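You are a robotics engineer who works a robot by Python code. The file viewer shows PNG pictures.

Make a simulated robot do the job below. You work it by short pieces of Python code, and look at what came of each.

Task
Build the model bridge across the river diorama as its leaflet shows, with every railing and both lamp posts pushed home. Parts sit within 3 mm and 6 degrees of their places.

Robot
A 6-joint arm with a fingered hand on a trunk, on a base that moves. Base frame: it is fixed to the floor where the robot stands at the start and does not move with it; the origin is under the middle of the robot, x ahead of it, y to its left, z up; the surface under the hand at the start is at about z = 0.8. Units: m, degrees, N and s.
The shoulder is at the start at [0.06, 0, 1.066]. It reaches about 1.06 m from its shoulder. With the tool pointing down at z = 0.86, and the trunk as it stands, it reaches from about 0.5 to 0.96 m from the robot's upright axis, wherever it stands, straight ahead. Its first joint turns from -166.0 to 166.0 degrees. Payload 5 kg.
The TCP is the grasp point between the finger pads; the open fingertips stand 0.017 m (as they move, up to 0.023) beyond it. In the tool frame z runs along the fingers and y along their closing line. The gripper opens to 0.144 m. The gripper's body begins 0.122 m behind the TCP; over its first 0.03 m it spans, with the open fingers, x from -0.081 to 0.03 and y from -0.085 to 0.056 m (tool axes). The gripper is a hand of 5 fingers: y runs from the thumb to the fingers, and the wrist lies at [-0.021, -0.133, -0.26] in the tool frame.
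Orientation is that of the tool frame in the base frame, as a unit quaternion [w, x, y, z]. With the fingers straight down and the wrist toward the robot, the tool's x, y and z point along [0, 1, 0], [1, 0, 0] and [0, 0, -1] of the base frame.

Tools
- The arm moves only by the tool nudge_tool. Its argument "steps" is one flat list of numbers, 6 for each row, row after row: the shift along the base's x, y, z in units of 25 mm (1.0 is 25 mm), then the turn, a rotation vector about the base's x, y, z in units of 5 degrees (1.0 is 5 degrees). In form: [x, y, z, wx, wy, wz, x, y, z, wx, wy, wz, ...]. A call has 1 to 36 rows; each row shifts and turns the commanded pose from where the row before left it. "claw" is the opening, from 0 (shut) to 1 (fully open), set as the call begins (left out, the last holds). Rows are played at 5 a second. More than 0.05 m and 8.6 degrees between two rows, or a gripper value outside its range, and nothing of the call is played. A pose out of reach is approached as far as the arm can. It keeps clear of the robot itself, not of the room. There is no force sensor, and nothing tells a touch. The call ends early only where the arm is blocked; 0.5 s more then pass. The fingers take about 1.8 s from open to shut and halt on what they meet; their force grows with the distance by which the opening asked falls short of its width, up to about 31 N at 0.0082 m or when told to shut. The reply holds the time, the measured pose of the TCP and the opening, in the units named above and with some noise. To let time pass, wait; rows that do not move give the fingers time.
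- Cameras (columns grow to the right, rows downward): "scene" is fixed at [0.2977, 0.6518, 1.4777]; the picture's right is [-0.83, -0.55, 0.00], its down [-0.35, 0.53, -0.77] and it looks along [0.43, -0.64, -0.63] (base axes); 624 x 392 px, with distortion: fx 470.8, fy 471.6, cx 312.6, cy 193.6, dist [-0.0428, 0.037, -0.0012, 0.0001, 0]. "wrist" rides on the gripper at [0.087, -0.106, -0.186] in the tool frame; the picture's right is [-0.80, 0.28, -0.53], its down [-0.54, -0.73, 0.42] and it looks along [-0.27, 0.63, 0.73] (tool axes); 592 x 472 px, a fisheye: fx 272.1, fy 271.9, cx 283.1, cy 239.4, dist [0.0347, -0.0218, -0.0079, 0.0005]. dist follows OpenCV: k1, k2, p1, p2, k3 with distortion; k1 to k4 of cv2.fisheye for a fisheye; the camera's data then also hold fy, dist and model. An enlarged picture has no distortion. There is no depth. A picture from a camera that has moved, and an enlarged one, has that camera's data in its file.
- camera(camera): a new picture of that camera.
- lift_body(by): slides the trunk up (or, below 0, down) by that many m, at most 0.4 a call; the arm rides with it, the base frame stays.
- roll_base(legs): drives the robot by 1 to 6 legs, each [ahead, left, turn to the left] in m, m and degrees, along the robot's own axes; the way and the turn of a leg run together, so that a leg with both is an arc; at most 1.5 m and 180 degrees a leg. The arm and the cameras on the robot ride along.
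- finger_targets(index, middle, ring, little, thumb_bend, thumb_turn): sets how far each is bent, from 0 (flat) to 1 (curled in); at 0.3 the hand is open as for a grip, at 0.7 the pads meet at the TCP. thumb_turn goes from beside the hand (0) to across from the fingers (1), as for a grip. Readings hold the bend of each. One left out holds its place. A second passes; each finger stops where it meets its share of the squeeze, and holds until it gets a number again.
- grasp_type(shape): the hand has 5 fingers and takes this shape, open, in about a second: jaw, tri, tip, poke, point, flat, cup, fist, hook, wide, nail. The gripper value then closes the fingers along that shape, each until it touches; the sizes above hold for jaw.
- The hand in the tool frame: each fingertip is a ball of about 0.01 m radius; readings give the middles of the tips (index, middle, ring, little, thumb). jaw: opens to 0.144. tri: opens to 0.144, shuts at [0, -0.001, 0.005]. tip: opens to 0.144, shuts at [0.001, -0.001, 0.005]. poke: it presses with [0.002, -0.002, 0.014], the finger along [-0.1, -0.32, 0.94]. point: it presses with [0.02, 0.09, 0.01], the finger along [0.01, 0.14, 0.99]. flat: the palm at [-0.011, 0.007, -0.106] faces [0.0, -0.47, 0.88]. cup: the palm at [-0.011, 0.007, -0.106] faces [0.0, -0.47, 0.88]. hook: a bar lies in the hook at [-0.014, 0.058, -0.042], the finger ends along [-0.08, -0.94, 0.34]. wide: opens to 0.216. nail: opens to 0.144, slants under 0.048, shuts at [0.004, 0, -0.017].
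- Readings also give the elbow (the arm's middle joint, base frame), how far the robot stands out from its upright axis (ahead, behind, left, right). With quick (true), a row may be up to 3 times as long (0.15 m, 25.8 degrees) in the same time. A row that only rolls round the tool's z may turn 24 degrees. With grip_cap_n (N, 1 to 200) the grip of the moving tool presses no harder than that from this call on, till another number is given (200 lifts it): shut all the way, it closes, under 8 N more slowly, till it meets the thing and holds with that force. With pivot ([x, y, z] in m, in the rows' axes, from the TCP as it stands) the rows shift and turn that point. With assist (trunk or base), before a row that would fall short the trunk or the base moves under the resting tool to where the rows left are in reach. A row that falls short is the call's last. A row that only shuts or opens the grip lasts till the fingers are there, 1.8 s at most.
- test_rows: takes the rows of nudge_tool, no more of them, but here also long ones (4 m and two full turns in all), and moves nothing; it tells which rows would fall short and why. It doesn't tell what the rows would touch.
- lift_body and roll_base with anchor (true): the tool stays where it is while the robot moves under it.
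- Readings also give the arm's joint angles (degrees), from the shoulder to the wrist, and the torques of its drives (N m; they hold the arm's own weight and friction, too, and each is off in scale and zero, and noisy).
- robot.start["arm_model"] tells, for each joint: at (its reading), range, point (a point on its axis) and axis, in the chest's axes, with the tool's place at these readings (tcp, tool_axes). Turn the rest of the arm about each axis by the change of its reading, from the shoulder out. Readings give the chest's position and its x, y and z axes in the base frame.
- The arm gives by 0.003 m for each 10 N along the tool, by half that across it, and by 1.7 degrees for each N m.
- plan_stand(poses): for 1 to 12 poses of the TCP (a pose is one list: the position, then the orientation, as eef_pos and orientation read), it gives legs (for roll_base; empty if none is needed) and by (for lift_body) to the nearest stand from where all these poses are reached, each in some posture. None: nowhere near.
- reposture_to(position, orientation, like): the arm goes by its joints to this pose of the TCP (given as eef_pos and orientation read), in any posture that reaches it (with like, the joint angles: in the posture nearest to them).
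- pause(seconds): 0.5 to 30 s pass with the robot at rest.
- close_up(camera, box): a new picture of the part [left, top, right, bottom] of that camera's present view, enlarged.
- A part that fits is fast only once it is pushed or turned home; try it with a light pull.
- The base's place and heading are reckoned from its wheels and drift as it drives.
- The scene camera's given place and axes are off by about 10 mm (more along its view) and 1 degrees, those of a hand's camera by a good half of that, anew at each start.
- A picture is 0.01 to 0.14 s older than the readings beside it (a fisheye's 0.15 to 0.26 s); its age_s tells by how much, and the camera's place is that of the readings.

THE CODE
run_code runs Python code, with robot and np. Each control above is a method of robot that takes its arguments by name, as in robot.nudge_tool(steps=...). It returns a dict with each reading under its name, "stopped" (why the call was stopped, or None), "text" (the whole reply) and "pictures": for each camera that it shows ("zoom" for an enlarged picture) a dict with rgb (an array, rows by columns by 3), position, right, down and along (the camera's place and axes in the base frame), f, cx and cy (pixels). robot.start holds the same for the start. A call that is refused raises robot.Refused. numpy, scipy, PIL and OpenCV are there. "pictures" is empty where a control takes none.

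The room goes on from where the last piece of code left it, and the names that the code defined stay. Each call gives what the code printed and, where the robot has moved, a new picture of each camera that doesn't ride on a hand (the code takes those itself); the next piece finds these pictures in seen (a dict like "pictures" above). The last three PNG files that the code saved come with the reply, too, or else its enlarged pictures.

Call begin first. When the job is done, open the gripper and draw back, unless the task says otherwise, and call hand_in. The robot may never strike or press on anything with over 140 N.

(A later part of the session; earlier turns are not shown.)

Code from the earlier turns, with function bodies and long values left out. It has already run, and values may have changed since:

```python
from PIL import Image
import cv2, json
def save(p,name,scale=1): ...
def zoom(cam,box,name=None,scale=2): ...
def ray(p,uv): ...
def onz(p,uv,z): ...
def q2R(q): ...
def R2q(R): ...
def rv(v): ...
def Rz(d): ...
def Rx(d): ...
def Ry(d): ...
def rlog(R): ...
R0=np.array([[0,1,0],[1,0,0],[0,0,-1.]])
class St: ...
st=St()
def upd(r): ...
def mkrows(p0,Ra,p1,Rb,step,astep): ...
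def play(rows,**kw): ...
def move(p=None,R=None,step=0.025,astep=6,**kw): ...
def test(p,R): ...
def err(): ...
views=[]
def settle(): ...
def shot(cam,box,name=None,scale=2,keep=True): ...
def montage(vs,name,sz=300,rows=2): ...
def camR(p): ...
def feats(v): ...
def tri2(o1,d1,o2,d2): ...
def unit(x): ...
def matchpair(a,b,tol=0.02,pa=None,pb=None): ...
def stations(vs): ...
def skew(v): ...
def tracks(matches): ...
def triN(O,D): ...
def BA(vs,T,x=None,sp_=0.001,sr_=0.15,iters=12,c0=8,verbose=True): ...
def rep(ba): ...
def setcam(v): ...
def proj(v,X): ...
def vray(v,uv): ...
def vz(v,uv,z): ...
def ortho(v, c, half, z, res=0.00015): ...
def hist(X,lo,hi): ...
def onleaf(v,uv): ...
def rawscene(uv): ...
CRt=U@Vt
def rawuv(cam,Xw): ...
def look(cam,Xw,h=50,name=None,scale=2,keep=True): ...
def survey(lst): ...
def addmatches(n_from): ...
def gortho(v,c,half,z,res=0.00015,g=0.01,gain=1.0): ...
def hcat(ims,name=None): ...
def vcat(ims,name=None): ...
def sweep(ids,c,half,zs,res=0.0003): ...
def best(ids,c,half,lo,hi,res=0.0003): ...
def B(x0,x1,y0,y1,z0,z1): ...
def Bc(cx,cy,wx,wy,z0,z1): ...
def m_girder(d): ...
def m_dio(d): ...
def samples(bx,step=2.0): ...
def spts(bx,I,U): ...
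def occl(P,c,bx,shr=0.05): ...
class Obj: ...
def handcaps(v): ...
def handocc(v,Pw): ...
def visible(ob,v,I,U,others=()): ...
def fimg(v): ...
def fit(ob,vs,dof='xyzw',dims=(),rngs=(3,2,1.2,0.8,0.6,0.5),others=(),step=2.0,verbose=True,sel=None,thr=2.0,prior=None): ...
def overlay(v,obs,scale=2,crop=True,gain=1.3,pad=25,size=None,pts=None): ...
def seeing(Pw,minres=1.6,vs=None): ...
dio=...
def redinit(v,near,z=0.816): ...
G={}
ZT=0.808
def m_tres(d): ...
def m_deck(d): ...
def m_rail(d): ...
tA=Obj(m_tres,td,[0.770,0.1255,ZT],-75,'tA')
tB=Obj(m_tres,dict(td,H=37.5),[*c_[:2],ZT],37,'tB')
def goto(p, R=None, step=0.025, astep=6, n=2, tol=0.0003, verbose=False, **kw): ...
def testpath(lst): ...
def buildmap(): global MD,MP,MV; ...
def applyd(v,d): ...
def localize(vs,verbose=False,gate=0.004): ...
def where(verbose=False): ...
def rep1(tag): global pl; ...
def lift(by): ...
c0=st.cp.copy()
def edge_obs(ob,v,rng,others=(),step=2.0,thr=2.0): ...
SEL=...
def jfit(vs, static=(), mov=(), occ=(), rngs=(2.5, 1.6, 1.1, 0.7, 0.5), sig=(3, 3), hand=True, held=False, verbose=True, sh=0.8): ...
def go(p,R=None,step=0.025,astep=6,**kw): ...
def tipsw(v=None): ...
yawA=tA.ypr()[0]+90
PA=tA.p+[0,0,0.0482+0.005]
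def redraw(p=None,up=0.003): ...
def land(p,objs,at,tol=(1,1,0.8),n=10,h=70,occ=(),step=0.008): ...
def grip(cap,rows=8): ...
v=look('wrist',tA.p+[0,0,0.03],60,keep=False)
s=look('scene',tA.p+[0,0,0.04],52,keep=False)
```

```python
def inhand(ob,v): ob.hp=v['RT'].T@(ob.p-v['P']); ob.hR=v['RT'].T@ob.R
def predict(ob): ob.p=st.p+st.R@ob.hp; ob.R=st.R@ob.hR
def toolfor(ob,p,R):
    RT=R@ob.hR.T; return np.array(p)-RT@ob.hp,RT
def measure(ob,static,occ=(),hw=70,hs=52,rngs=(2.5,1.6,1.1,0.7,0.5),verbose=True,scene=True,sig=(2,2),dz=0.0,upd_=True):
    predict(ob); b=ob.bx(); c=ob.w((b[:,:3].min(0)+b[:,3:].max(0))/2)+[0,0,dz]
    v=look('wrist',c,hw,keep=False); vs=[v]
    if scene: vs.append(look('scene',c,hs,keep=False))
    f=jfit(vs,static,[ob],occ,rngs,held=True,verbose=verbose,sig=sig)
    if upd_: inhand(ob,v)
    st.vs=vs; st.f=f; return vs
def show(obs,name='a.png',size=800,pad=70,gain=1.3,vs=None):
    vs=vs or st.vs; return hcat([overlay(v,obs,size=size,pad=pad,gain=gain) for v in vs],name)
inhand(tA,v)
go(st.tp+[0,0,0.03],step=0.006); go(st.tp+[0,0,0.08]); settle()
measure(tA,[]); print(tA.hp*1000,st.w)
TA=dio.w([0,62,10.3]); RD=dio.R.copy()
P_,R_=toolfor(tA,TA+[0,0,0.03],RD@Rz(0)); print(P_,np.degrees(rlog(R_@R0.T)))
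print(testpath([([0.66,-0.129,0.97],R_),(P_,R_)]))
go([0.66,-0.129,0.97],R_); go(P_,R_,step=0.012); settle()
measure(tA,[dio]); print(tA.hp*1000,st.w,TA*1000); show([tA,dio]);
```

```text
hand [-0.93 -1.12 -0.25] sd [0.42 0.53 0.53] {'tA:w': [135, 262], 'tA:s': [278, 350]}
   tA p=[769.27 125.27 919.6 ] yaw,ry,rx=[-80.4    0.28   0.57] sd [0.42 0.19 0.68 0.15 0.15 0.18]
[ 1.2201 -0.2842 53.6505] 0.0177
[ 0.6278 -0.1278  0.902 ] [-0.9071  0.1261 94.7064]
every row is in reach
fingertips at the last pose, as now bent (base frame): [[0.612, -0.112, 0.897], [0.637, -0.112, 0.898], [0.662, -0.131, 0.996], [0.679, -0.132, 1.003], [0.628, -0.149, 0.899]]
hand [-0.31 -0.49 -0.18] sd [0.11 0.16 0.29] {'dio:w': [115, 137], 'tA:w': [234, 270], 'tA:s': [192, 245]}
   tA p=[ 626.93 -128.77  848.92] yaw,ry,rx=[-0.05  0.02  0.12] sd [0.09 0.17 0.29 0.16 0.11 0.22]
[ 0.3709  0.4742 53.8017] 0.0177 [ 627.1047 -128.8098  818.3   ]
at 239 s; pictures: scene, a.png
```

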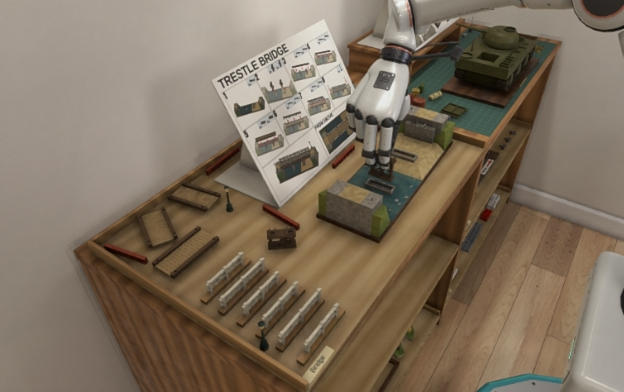

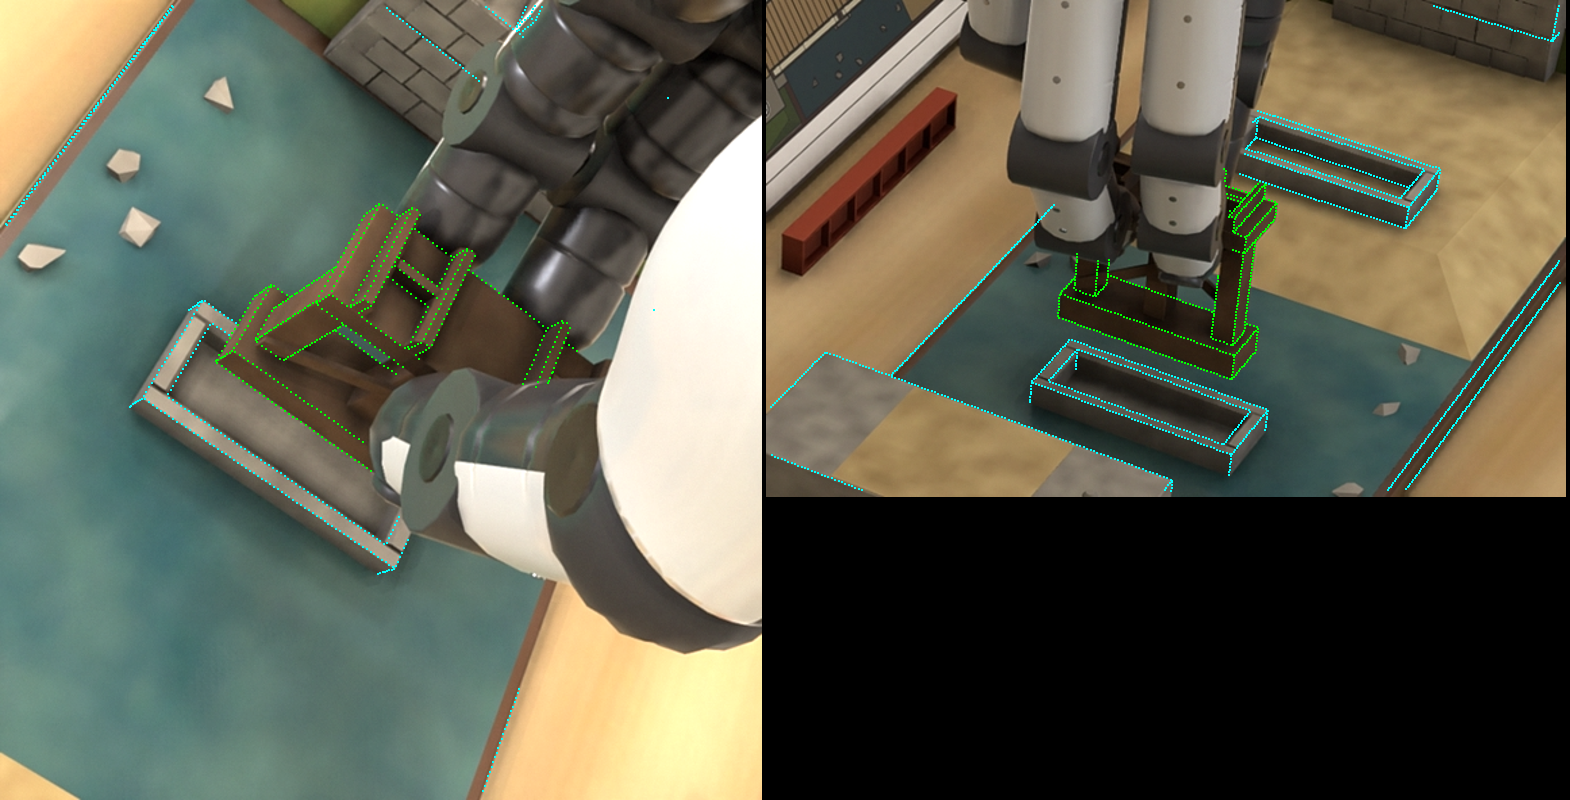

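```python
def align(ob,p,R,static,tol=(0.5,0.5,1.2),atol=0.6,n=20,occ=(),up=0.002,first=True,**kw):
    p=np.array(p,float); offs=[st.off.copy(),st.off.copy()]
    if first:
        P_,R_=toolfor(ob,p,R); go(P_,R_,step=0.006); upd(robot.pause(seconds=0.5))
    for i in range(n):
        vs=measure(ob,static,occ,verbose=False,**kw); e=(ob.p-p)*1000; a=np.degrees(rlog(ob.R@R.T))
        print(i,'err',np.round(e,2),'ang',np.round(a,2),'hp',np.round(ob.hp*1000,1),list(st.f['q'].values()))
        if (abs(e)<tol).all() and (abs(a)<atol).all(): return True
        if i==n-1 or np.abs(e).max()>7 or np.abs(a).max()>6: break
        offs.append(st.cp-vs[0]['P']); st.off=np.mean(offs,0)
        P_,R_=toolfor(ob,p,R)
        if (abs(a)>np.array(atol)*0.5).any(): st.tR=rv(-np.radians(a)*0.8)@st.tR
        redraw(P_,up)
    return False
ok=align(tA,TA+[0,0,0.0102],RD,[dio],tol=(0.5,0.6,1.3)); print(ok); show([tA,dio]);
```

```text
0 err [-0.43 -1.41  0.25] ang [-0.25  0.03 -0.07] hp [ 1.6  0.6 53.3] [[97, 111], [234, 270], [201, 241]]
1 err [ 1.21 -0.99 -0.95] ang [-0.26 -0.26 -0.28] hp [ 0.4 -0.3 54.4] [[92, 109], [159, 266], [187, 241]]
2 err [-0.07  0.04  1.15] ang [-0.1  -0.01 -0.03] hp [ 0.9  0.1 53.9] [[93, 107], [239, 277], [202, 249]]
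True
at 243 s; pictures: scene, a.png
```

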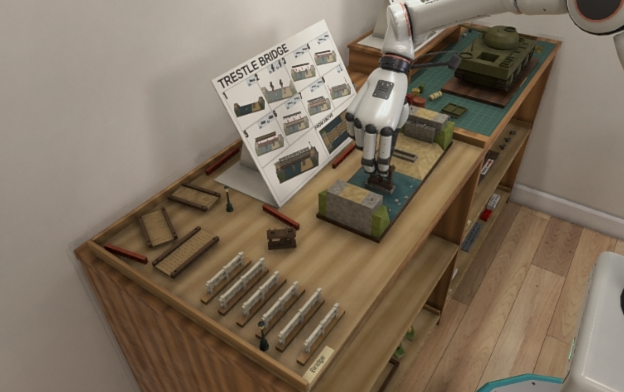

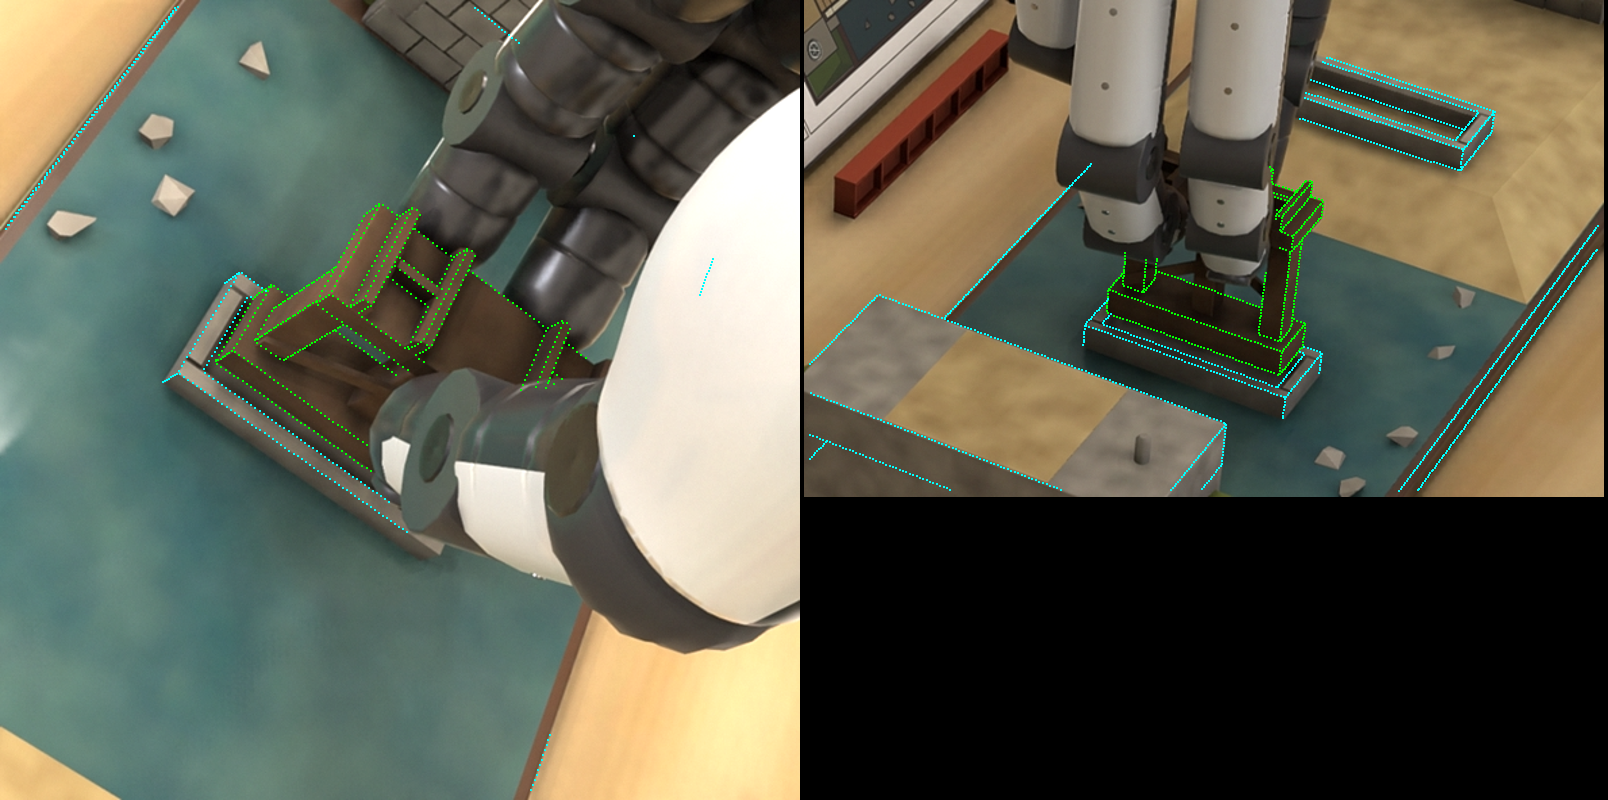

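```python
D_=np.array([(camR(v)@CRt.T).T@(v['position']-v['eef']) for v in views if v['cam']=='wrist']); print(D_.mean(0),D_.std(0))
def plunge(dz,step=0.012):
    go(st.tp+[0,0,-dz],step=step); upd(robot.pause(seconds=0.5))
plunge(0.0095)
measure(tA,[dio],sig=(3,4)); print((tA.p-TA)*1000,tA.hp*1000,st.w); show([tA,dio]);
```

```text
[ 0.0864 -0.1064 -0.1855] [0.0009 0.001  0.0009]
hand [-0.34  0.92 -0.53] sd [0.1  0.18 0.32] {'dio:w': [76, 104], 'tA:w': [209, 248], 'tA:s': [162, 205]}
   tA p=[ 627.42 -129.07  818.88] yaw,ry,rx=[ 0.41  0.07 -0.28] sd [0.1  0.19 0.32 0.18 0.13 0.22]
[ 0.3182 -0.2629  0.5821] [ 0.9729 -0.8938 54.097 ] 0.0177
at 244 s; pictures: scene, a.png
```

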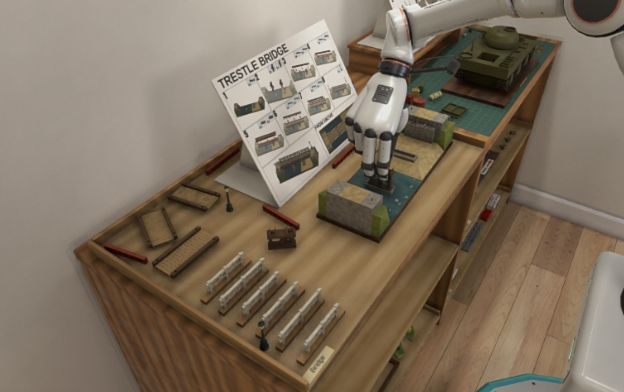

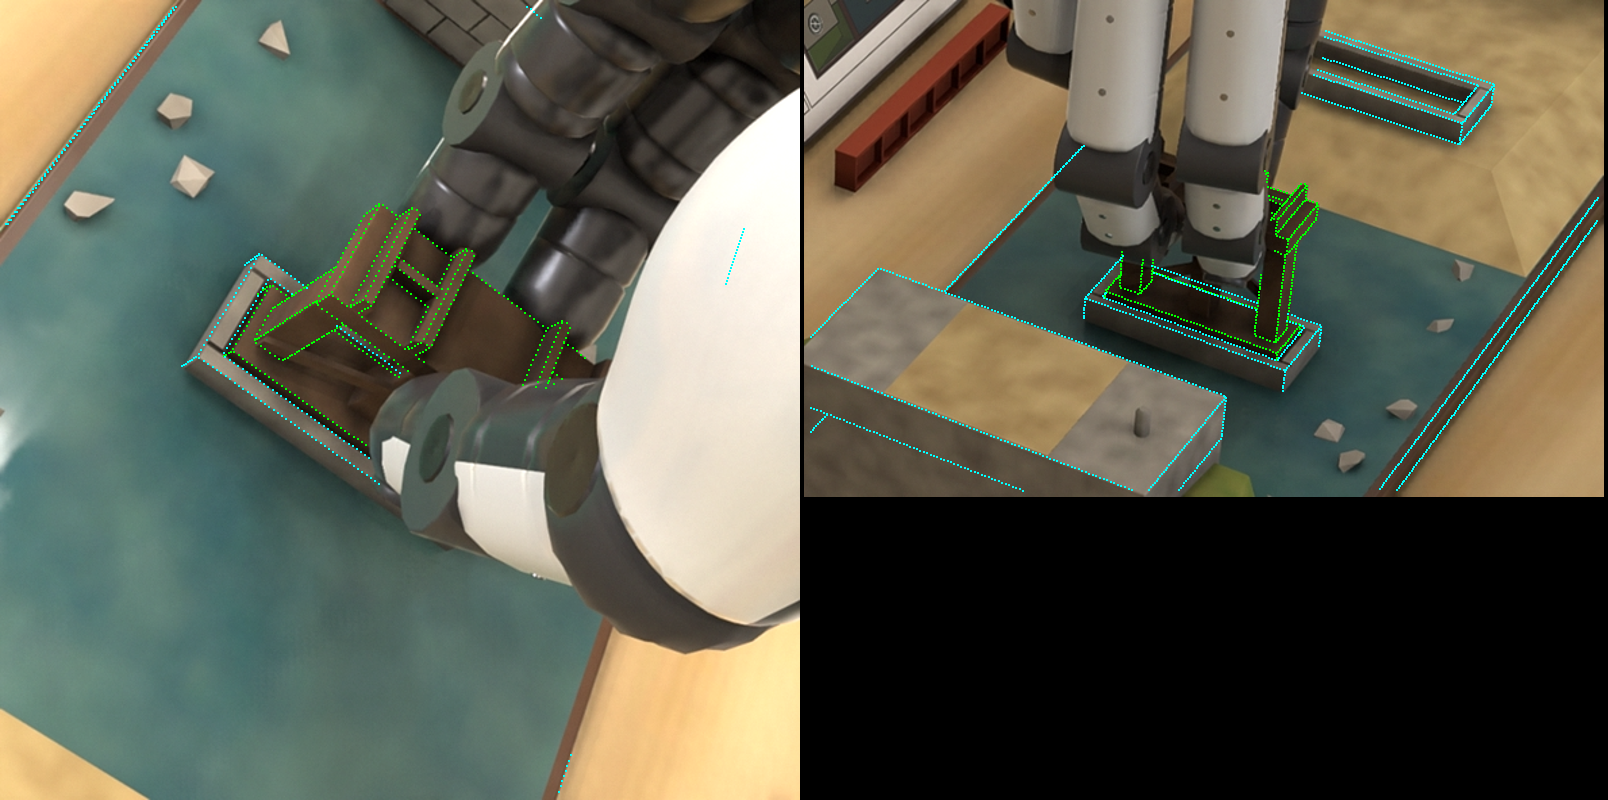

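```python
CT=np.array([0.0867,-0.1062,-0.1858])
_shot0=shot
def shot(cam,box,name=None,scale=2,keep=True):
    p=_shot0(cam,box,name,scale,keep)
    if cam=='wrist': p['eR']=camR(p)@CRt.T; p['eef']=np.array(p['position'])-p['eR']@CT
    return p
plunge(0.0012)
play([[0]*6]*5,claw=0.26); print(st.w)
go(st.tp+[0,0,0.03],step=0.008); go(st.tp+[0,0,0.05]); settle()
tA.p=TA.copy(); tA.R=RD.copy()
st.vs=[look('wrist',TA+[0,0,0.03],70,keep=False),look('scene',TA+[0,0,0.03],52,keep=False)]
jfit(st.vs,[dio],[tA]); print((tA.p-TA)*1000); show([tA,dio])
go([0.68,-0.1,0.96],Rz(-10)@R0); settle()
p0=where(True); c0=st.cp.copy(); r0=st.p.copy()
for dp in [[0.5,0,0]]*3+[[-0.3,0,0]]*3+[[0,0.5,0]]*3+[[0,0,-0.5]]*3+[[0,0,10],[0,0,-10]]*3:
    move(st.cp+np.array(dp)/1000); upd(robot.pause(seconds=0.5)); p=where()
    print('cmd',np.round((st.cp-c0)*1000,1),'vis',np.round((p-p0)*1000,2),'vis-cmd',np.round((p-st.cp)*1000,2))
```

```text
0.0352
hand [-0.23  1.04 -1.4 ] sd [0.13 0.17 0.25] {'dio:w': [167, 214], 'tA:w': [279, 321], 'tA:s': [356, 426]}
   tA p=[ 626.82 -128.76  818.37] yaw,ry,rx=[ 0.58  0.03 -0.05] sd [0.06 0.08 0.08 0.13 0.11 0.14]
[-0.2849  0.0526  0.0652]
loc [ 0.    0.05 -1.23] [-0.03  0.06 -0.02] inl 286 350 sd [0.05 0.05 0.09]
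cmd [0.5 0.  0. ] vis [ 0.23 -0.45  0.04] vis-cmd [-1.8  -1.36  0.21]
cmd [1. 0. 0.] vis [ 1.28 -0.33 -0.03] vis-cmd [-1.24 -1.25  0.14]
cmd [1.5 0.  0. ] vis [ 1.27 -0.32  0.07] vis-cmd [-1.76 -1.23  0.24]
cmd [1.2 0.  0. ] vis [ 1.27 -0.35 -0.  ] vis-cmd [-1.45 -1.26  0.16]
cmd [0.9 0.  0. ] vis [ 1.23 -0.35  0.  ] vis-cmd [-1.19 -1.26  0.17]
cmd [0.6 0.  0. ] vis [ 1.28 -0.35  0.07] vis-cmd [-0.84 -1.26  0.24]
cmd [0.6 0.5 0. ] vis [ 1.26 -0.34  0.02] vis-cmd [-0.86 -1.76  0.18]
cmd [0.6 1.  0. ] vis [1.78 0.63 0.06] vis-cmd [-0.35 -1.28  0.23]
cmd [0.6 1.5 0. ] vis [1.78 0.62 0.1 ] vis-cmd [-0.34 -1.8   0.27]
cmd [ 0.6  1.5 -0.5] vis [ 1.67  0.5  -0.87] vis-cmd [-0.45 -1.91 -0.2 ]
cmd [ 0.6  1.5 -1. ] vis [ 1.61  0.55 -0.85] vis-cmd [-0.52 -1.86  0.32]
cmd [ 0.6  1.5 -1.5] vis [ 1.23  0.9  -1.95] vis-cmd [-0.89 -1.51 -0.28]
cmd [0.6 1.5 8.5] vis [1.43 0.8  9.15] vis-cmd [-0.7  -1.61  0.82]
cmd [ 0.6  1.5 -1.5] vis [ 1.74  0.1  -0.64] vis-cmd [-0.38 -2.31  1.03]
cmd [0.6 1.5 8.5] vis [1.18 0.8  9.3 ] vis-cmd [-0.95 -1.61  0.97]
cmd [ 0.6  1.5 -1.5] vis [ 0.77  0.83 -0.87] vis-cmd [-1.35 -1.58  0.8 ]
cmd [0.6 1.5 8.5] vis [1.1  0.55 9.15] vis-cmd [-1.02 -1.87  0.81]
cmd [ 0.6  1.5 -1.5] vis [ 0.85  0.83 -0.21] vis-cmd [-1.27 -1.58  1.46]
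at 272 s; pictures: scene, a.png
```

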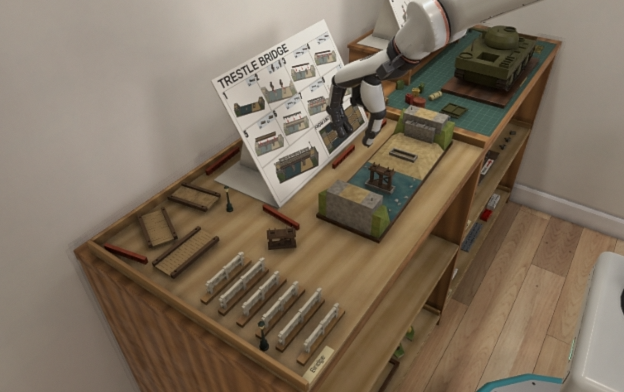

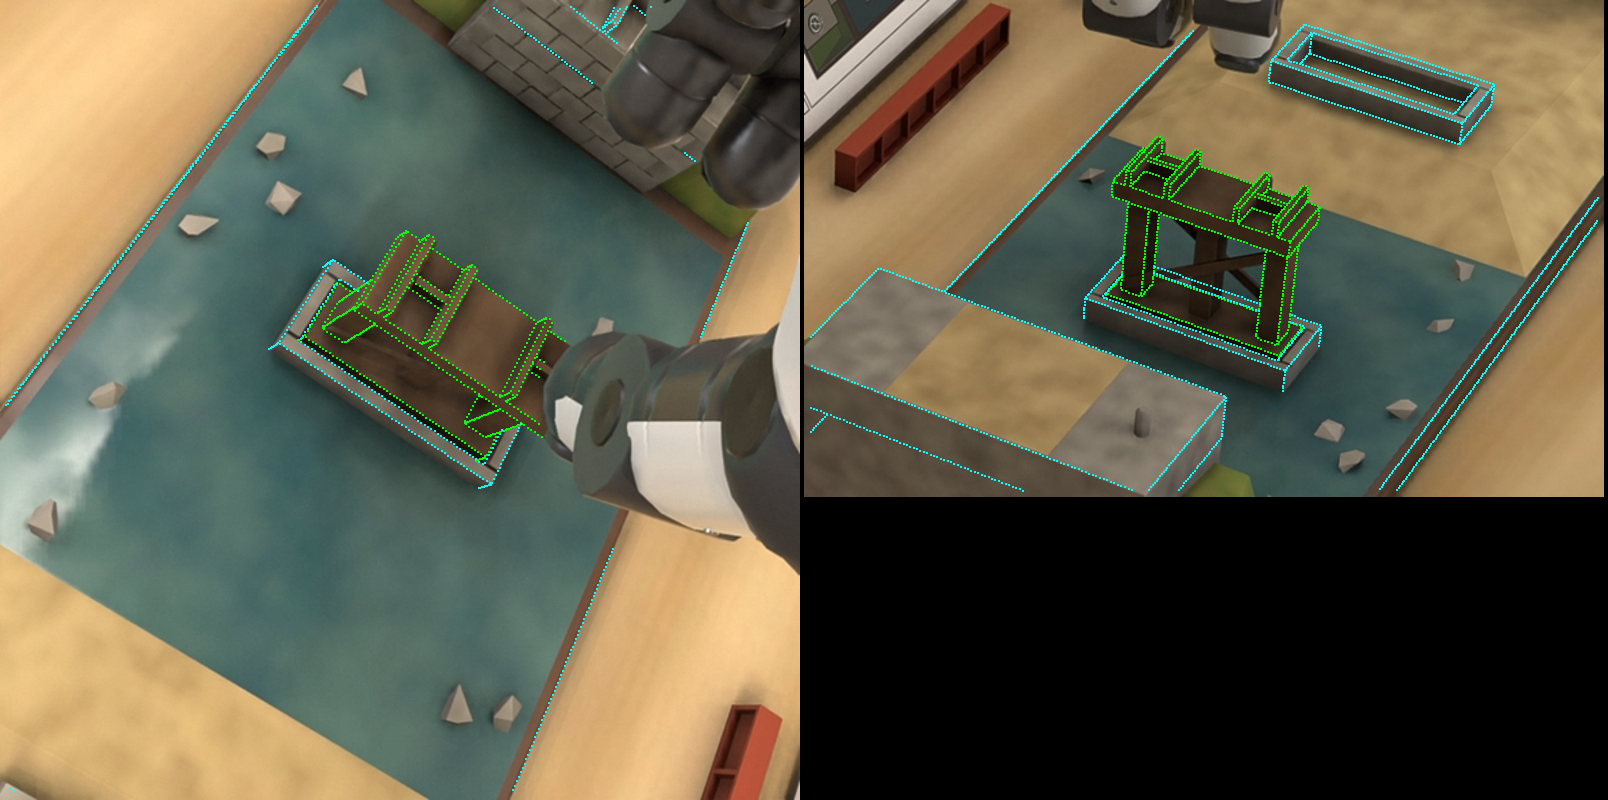

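```python
st.off=np.array([0.001,0.0016,-0.0006])
yawB=tB.ypr()[0]-90; PB=tB.p+[0,0,0.0348+0.005]
print(testpath([(PB+[0,0,0.11],Rz(yawB)@R0),(PB,Rz(yawB)@R0),(PB+[0,0,0.11],Rz(yawB)@R0),([0.63,-0.253,0.97],Rz(94)@R0),([0.63,-0.253,0.87],Rz(94)@R0)]))
go(PB+[0,0,0.11],Rz(yawB)@R0); go(PB+[0,0,0.02],step=0.015)
v=land(PB,[tB,G['g3']],tB.p+[0,0,0.02])
grip(6)
v=look('wrist',tB.p+[0,0,0.02],70,keep=False); s=look('scene',tB.p+[0,0,0.03],52,keep=False)
jfit([v,s],[G['g3']],[tB],rngs=(3,2.5,1.6,1.1,0.7,0.5)); inhand(tB,v)
go(st.tp+[0,0,0.03],step=0.006); go(st.tp+[0,0,0.09]); settle()
measure(tB,[]); print(tB.hp*1000,st.w); show([tB]);
```

```text
every row is in reach
fingertips at the last pose, as now bent (base frame): [[0.613, -0.228, 0.864], [0.638, -0.225, 0.864], [0.664, -0.262, 0.948], [0.681, -0.262, 0.958], [0.631, -0.284, 0.865]]
landed [-0.8   0.08  0.29] {'tB:w': [249, 296], 'g3:w': [12, 13]}
width 0.0138 tips [[0.0127, 0.0158, 0.0065], [-0.0122, 0.017, 0.0067], [0.0005, -0.0213, 0.0038]]
hand [-0.79  0.61 -0.78] sd [0.4  0.42 0.54] {'g3:w': [10, 17], 'tB:w': [130, 236], 'tB:s': [227, 261]}
   tB p=[710.73 133.14 806.78] yaw,ry,rx=[43.    0.   -0.42] sd [0.43 0.52 0.67 0.26 0.24 0.25]
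hand [ 0.42 -0.05  0.24] sd [0.39 0.44 0.51] {'tB:w': [195, 235], 'tB:s': [249, 303]}
   tB p=[711.15 133.12 925.95] yaw,ry,rx=[42.38  0.17 -0.86] sd [0.09 0.35 0.54 0.19 0.16 0.21]
[ 0.686  -1.204  40.0899] 0.0125
at 285 s; pictures: scene, a.png
```

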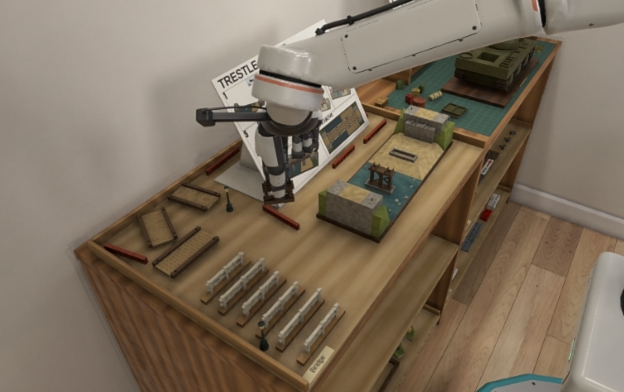

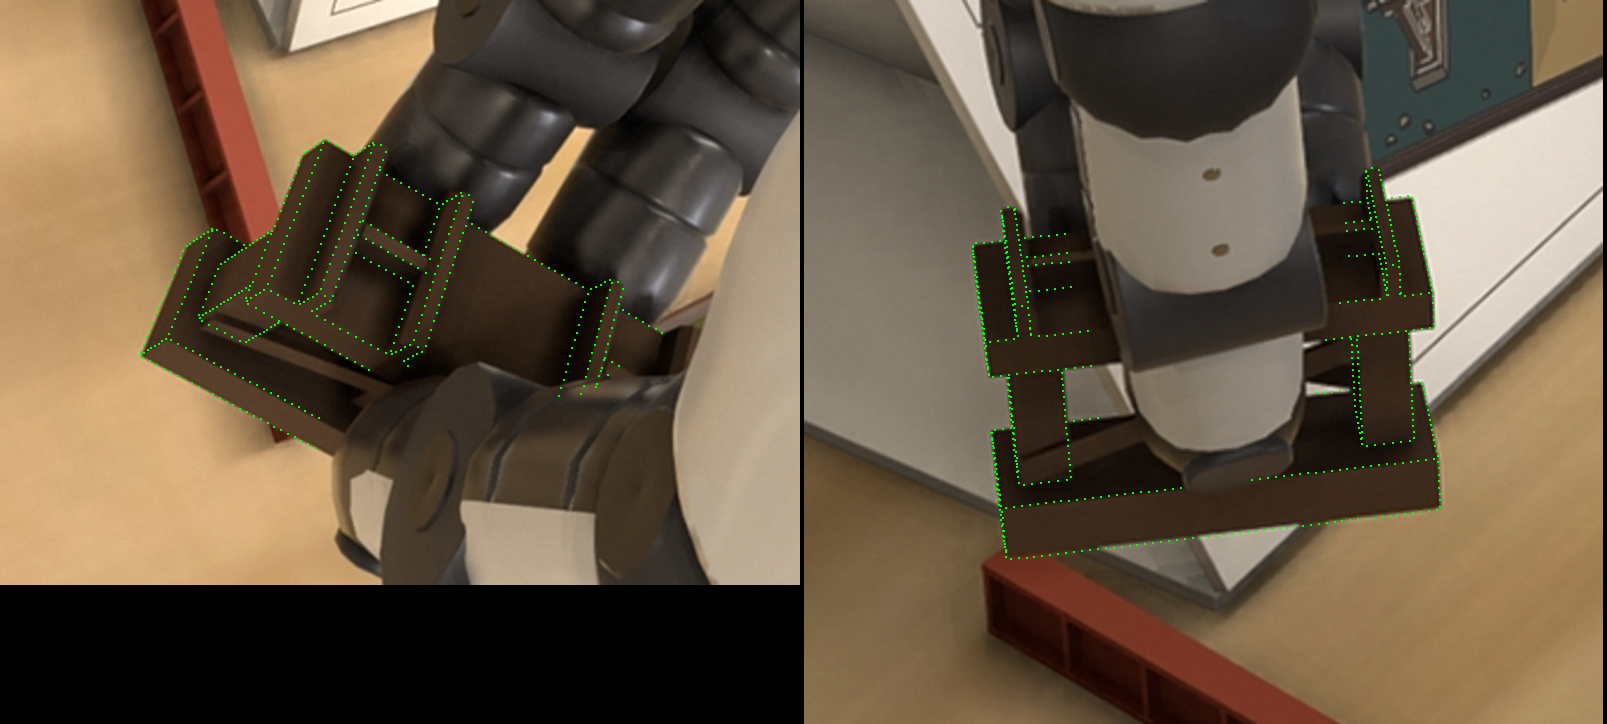

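```python
TB=dio.w([0,-62,23.8]); RB=RD@Rz(180)
P_,R_=toolfor(tB,TB+[0,0,0.025],RB); print(P_,np.degrees(rlog(R_@R0.T)))
go([0.68,0.0,0.98],Rz(10)@R0); go([0.635,-0.25,0.97],R_); go(P_,R_,step=0.012); settle()
measure(tB,[dio,tA]); 
ok=align(tB,TB+[0,0,0.0102],RB,[dio,tA],tol=(0.4,0.5,1.3)); print(ok)
if ok:
    plunge(0.0098); measure(tB,[dio,tA],sig=(3,4)); print((tB.p-TB)*1000,tB.hp*1000,st.w)
show([tB,dio,tA]);
```

```text
[ 0.6286 -0.2509  0.8969] [-0.8095  0.9164 87.4741]
hand [ 0.32 -0.15  0.05] sd [0.1  0.13 0.25] {'dio:w': [122, 139], 'tA:w': [12, 15], 'tB:w': [210, 232], 'tB:s': [149, 203]}
   tB p=[ 627.51 -253.19  857.33] yaw,ry,rx=[-179.6     0.4     2.91] sd [0.1  0.15 0.25 0.24 0.15 0.24]
0 err [-1.29  0.84  0.  ] ang [0.34 0.33 0.64] hp [ 0.5 -2.9 39.8] [[111, 116], [9, 10], [210, 239], [189, 211]]
1 err [ 1.4   0.54 -0.42] ang [-0.23 -0.52  0.8 ] hp [-2.  -2.4 40.1] [[95, 117], [6, 7], [117, 227], [115, 203]]
2 err [ 0.38 -0.41 -0.04] ang [ 0.14 -0.84 -1.14] hp [-2.  -3.2 39.7] [[101, 113], [6, 6], [136, 225], [103, 195]]
3 err [-3.36  0.64  0.08] ang [-0.16  1.02 -0.21] hp [ 0.6 -3.5 39.8] [[101, 105], [5, 5], [207, 234], [181, 201]]
4 err [-0.07  0.34 -0.23] ang [ 0.19  0.27 -0.16] hp [ 0.6 -3.5 39.7] [[102, 113], [8, 9], [219, 246], [189, 212]]
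True
hand [ 0.56  0.51 -0.56] sd [0.11 0.18 0.32] {'dio:w': [86, 100], 'tA:w': [2, 2], 'tB:w': [180, 210], 'tB:s': [147, 170]}
   tB p=[ 628.17 -252.6   831.76] yaw,ry,rx=[-179.58   -0.12    0.36] sd [0.12 0.21 0.32 0.31 0.18 0.24]
[ 0.3799  0.2054 -0.0373] [ 0.6378 -3.8557 39.451 ] 0.0135
at 302 s; pictures: scene, a.png
```

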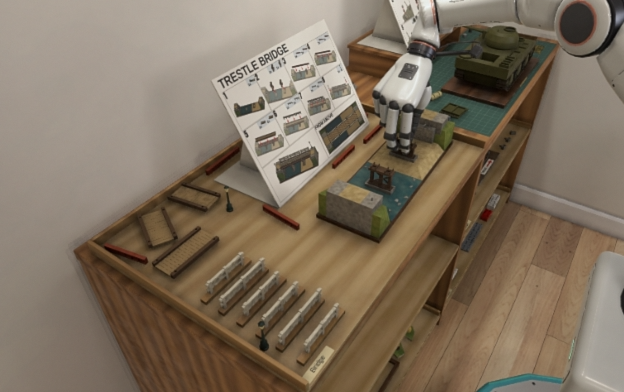

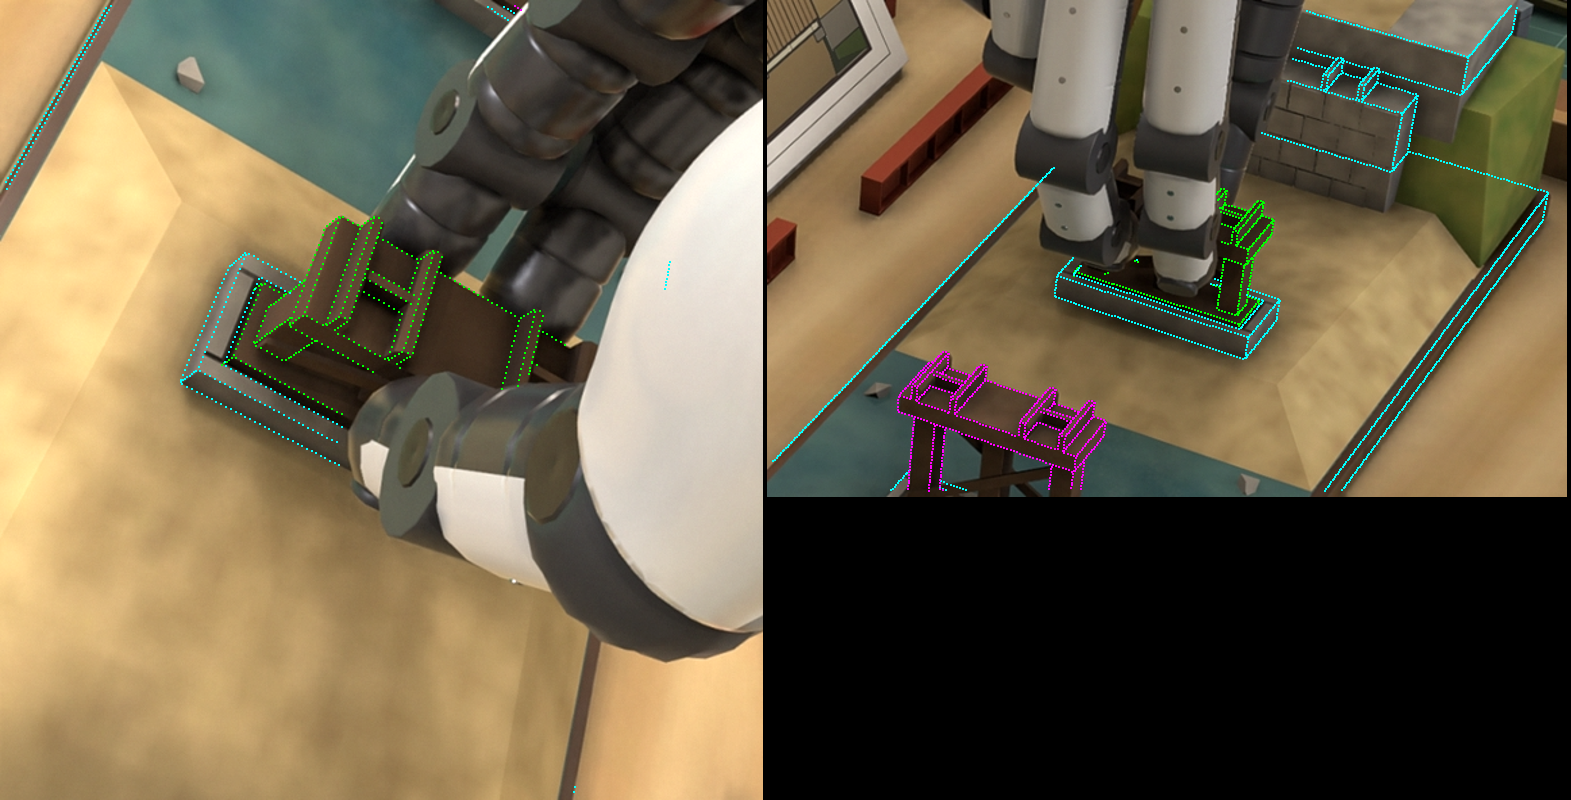

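```python
def measure(ob,static,occ=(),hw=70,hs=52,rngs=(2.5,1.6,1.1,0.7,0.5),verbose=True,scene=True,sig=(2,2),dz=0.0,upd_=True):
    predict(ob); b=ob.bx(); c=ob.w((b[:,:3].min(0)+b[:,3:].max(0))/2)+[0,0,dz]
    v=look('wrist',c,hw,keep=False); vs=[v]
    ob.p=v['eef']+v['eR']@ob.hp; ob.R=v['eR']@ob.hR
    if scene: vs.append(look('scene',c,hs,keep=False))
    f=jfit(vs,static,[ob],occ,rngs,held=True,verbose=verbose,sig=sig)
    if upd_: inhand(ob,v)
    st.vs=vs; st.f=f; return vs
def check(ob,static,p=None,R=None,hw=70,hs=52,occ=(),rngs=(2.5,1.6,1.1,0.7,0.5),sig=(2,2)):
    if p is not None: ob.p=np.array(p,float).copy(); ob.R=R.copy()
    b=ob.bx(); c=ob.w((b[:,:3].min(0)+b[:,3:].max(0))/2)
    st.vs=[look('wrist',c,hw,keep=False),look('scene',c,hs,keep=False)]
    jfit(st.vs,static,[ob],occ,rngs,sig=sig)
    if p is not None: print('off mm',np.round((ob.p-p)*1000,2),'deg',np.round(np.degrees(rlog(ob.R@R.T)),2))
play([[0]*6]*5,claw=0.26); print(st.w)
go(st.tp+[0,0,0.03],step=0.008); go(st.tp+[0,0,0.04]); settle()
check(tB,[dio,tA],TB,RB); show([tB,dio,tA])
go([0.66,-0.2,1.0],Rz(20)@R0); go([0.70,-0.3,1.0],Rz(-15)@R0); settle()
sA=look('scene',[0.98,-0.0,0.86],70,'b.png')
sB=look('scene',[0.96,0.32,0.82],52,'c.png')
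```

```text
0.0352
hand [ 0.86  1.03 -0.75] sd [0.11 0.1  0.2 ] {'dio:w': [248, 267], 'tA:w': [13, 13], 'tB:w': [233, 272], 'tB:s': [297, 387]}
   tB p=[ 628.13 -252.7   831.77] yaw,ry,rx=[-179.73   -0.17    0.29] sd [0.06 0.07 0.07 0.2  0.14 0.16]
off mm [ 0.34  0.11 -0.03] deg [-0.29  0.17 -0.05]
at 312 s; pictures: scene, a.png, b.png, c.png
```

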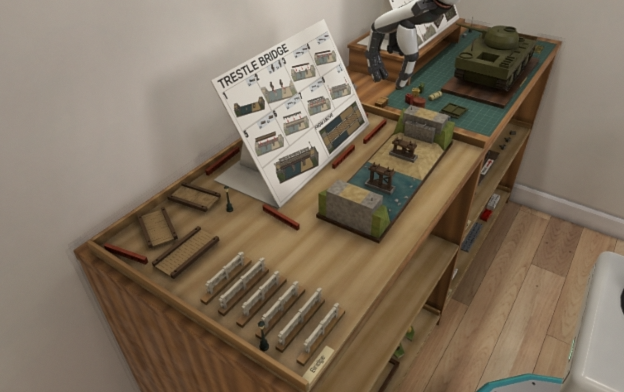

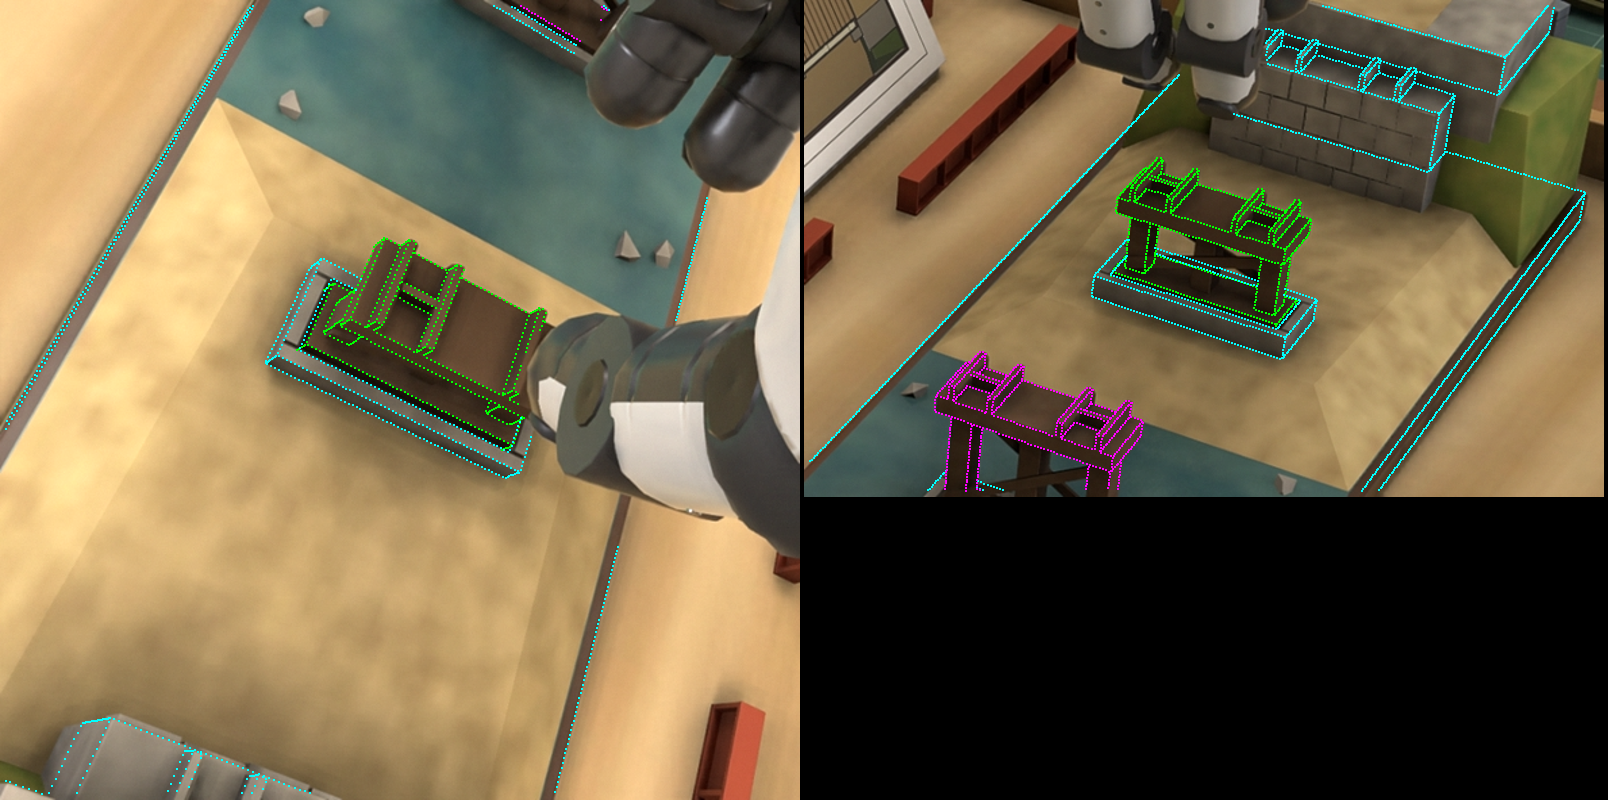

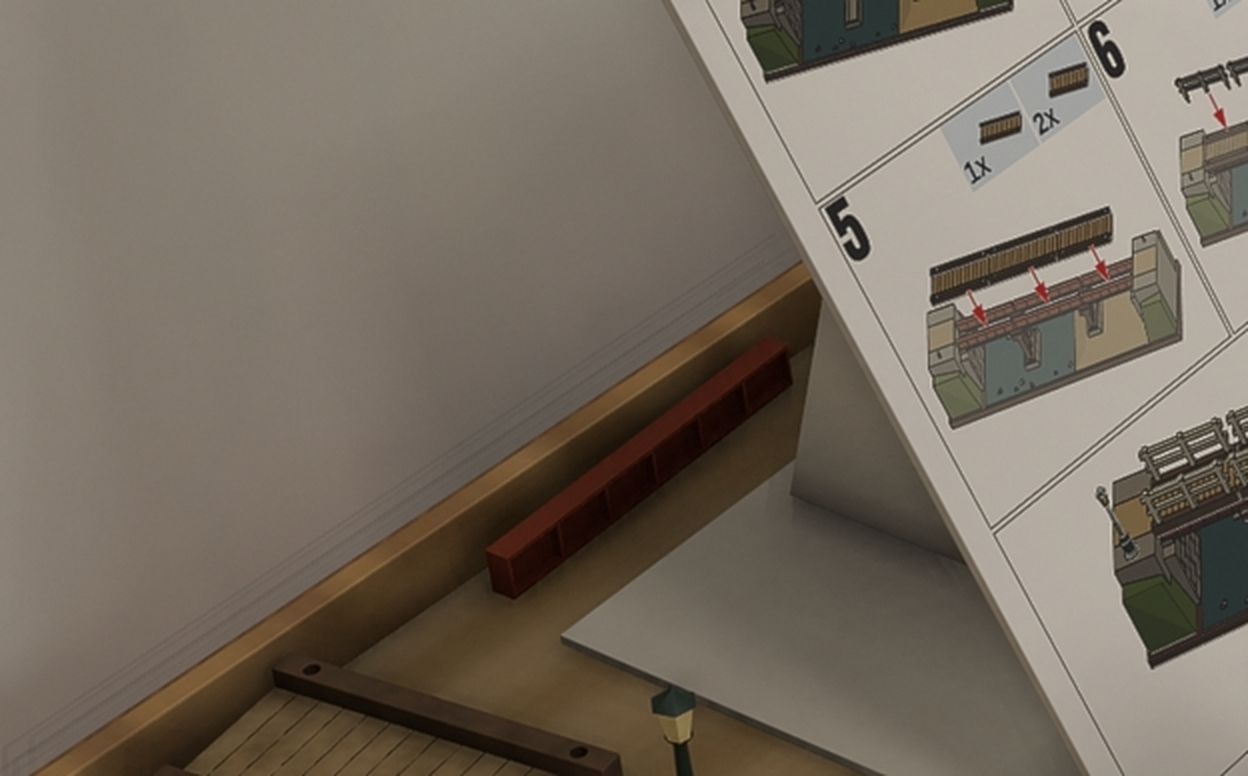

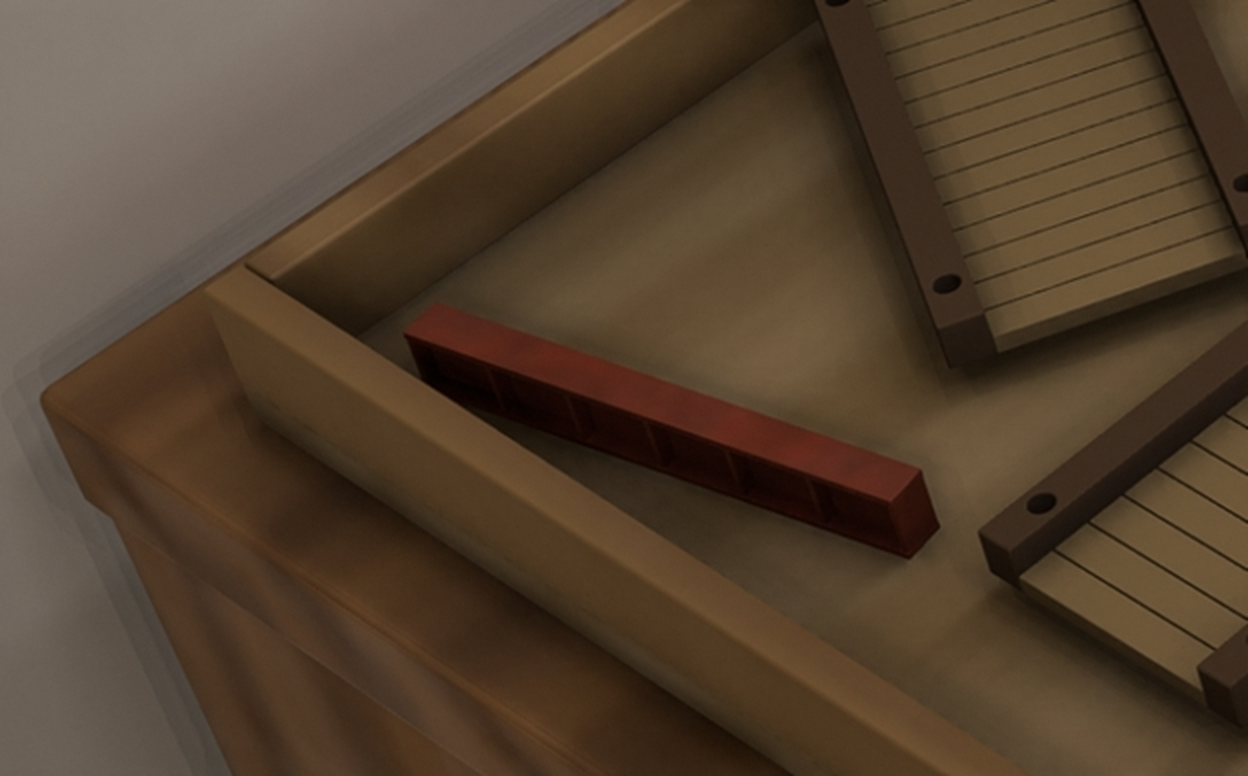

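```python
def P2(v,u,w,z,s=2): return vz(v,((u+.5)/s-.5,(w+.5)/s-.5),z)
print('back inner foot',P2(sB,365,330,ZT),P2(sB,815,25,ZT),P2(sA,350,662,ZT))
print('stand corner',P2(sA,562,637,ZT+0.003),'fin foot',P2(sA,790,493,ZT+0.003),P2(sA,960,562,ZT+0.003))
print('g5 ends',P2(sA,514,598,ZT),P2(sA,792,384,ZT))
print('cabinet corner',P2(sB,42,398,0.8),'shadow on wall',P2(sB,14,378,0.8))
g5=G['g5']; a,b=P2(sA,514,598,ZT),P2(sA,792,384,ZT); g5.p=(a+b)/2+[0.004,0,0]; g5.R=Rz(np.degrees(np.arctan2((a-b)[1],(a-b)[0]))-90)
fit(g5,[sA,views[26]],'xyw',rngs=(3,2,1.2,0.8,0.5),sel=lambda P,I,A:P[:,1]>-5); fit(g5,[sA],'xyw',['L'])
def m_tray(d): return [B(d['xb'],d['xb']+d['t'],d['yr'],d['yl'],0,d['h']),B(500,d['xb']+d['t'],d['yl'],d['yl']+d['t'],0,d['h']),B(500,d['xb']+d['t'],d['yr']-d['t'],d['yr'],0,d['h'])]
tray=Obj(m_tray,dict(xb=1025,yl=348,yr=-434,t=8,h=22),[0,0,ZT],0,'tray')
for h in (0.018,0.022,0.026): print(h,P2(sB,275,280,ZT+h),P2(sB,247,265,ZT+h),P2(sB,205,290,ZT+h))
hcat([overlay(views[i],[tray],crop=False,scale=1) for i in (58,49,46)],'a.png');
```

```text
back inner foot [1.0227 0.3287 0.808 ] [1.0188 0.2347 0.808 ] [1.0154 0.0804 0.808 ]
stand corner [0.9723 0.0449 0.811 ] fin foot [ 0.9637 -0.0385  0.811 ] [ 0.9039 -0.0381  0.811 ]
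g5 ends [0.9981 0.036  0.808 ] [ 1.0014 -0.084   0.808 ]
cabinet corner [1.0642 0.3649 0.8   ] shadow on wall [1.0725 0.3646 0.8   ]
g5 p=[1003.63  -23.9   808.  ] yaw,ry,rx=[1.91 0.   0.  ] {} med 0.10 [(110, 116), (104, 116)] sd [0.11 0.13 0.18]
g5 p=[1003.57  -23.72  808.  ] yaw,ry,rx=[1.78 0.   0.  ] {'L': 120.38} med 0.10 [(196, 210)] sd [0.06 0.21 0.1 ]
0.018 [1.0257 0.338  0.826 ] [1.0328 0.3382 0.826 ] [1.0336 0.3458 0.826 ]
0.022 [1.0213 0.3399 0.83  ] [1.0282 0.3401 0.83  ] [1.0291 0.3477 0.83  ]
0.026 [1.0168 0.3418 0.834 ] [1.0237 0.3421 0.834 ] [1.0246 0.3496 0.834 ]
at 312 s; pictures: a.png
```

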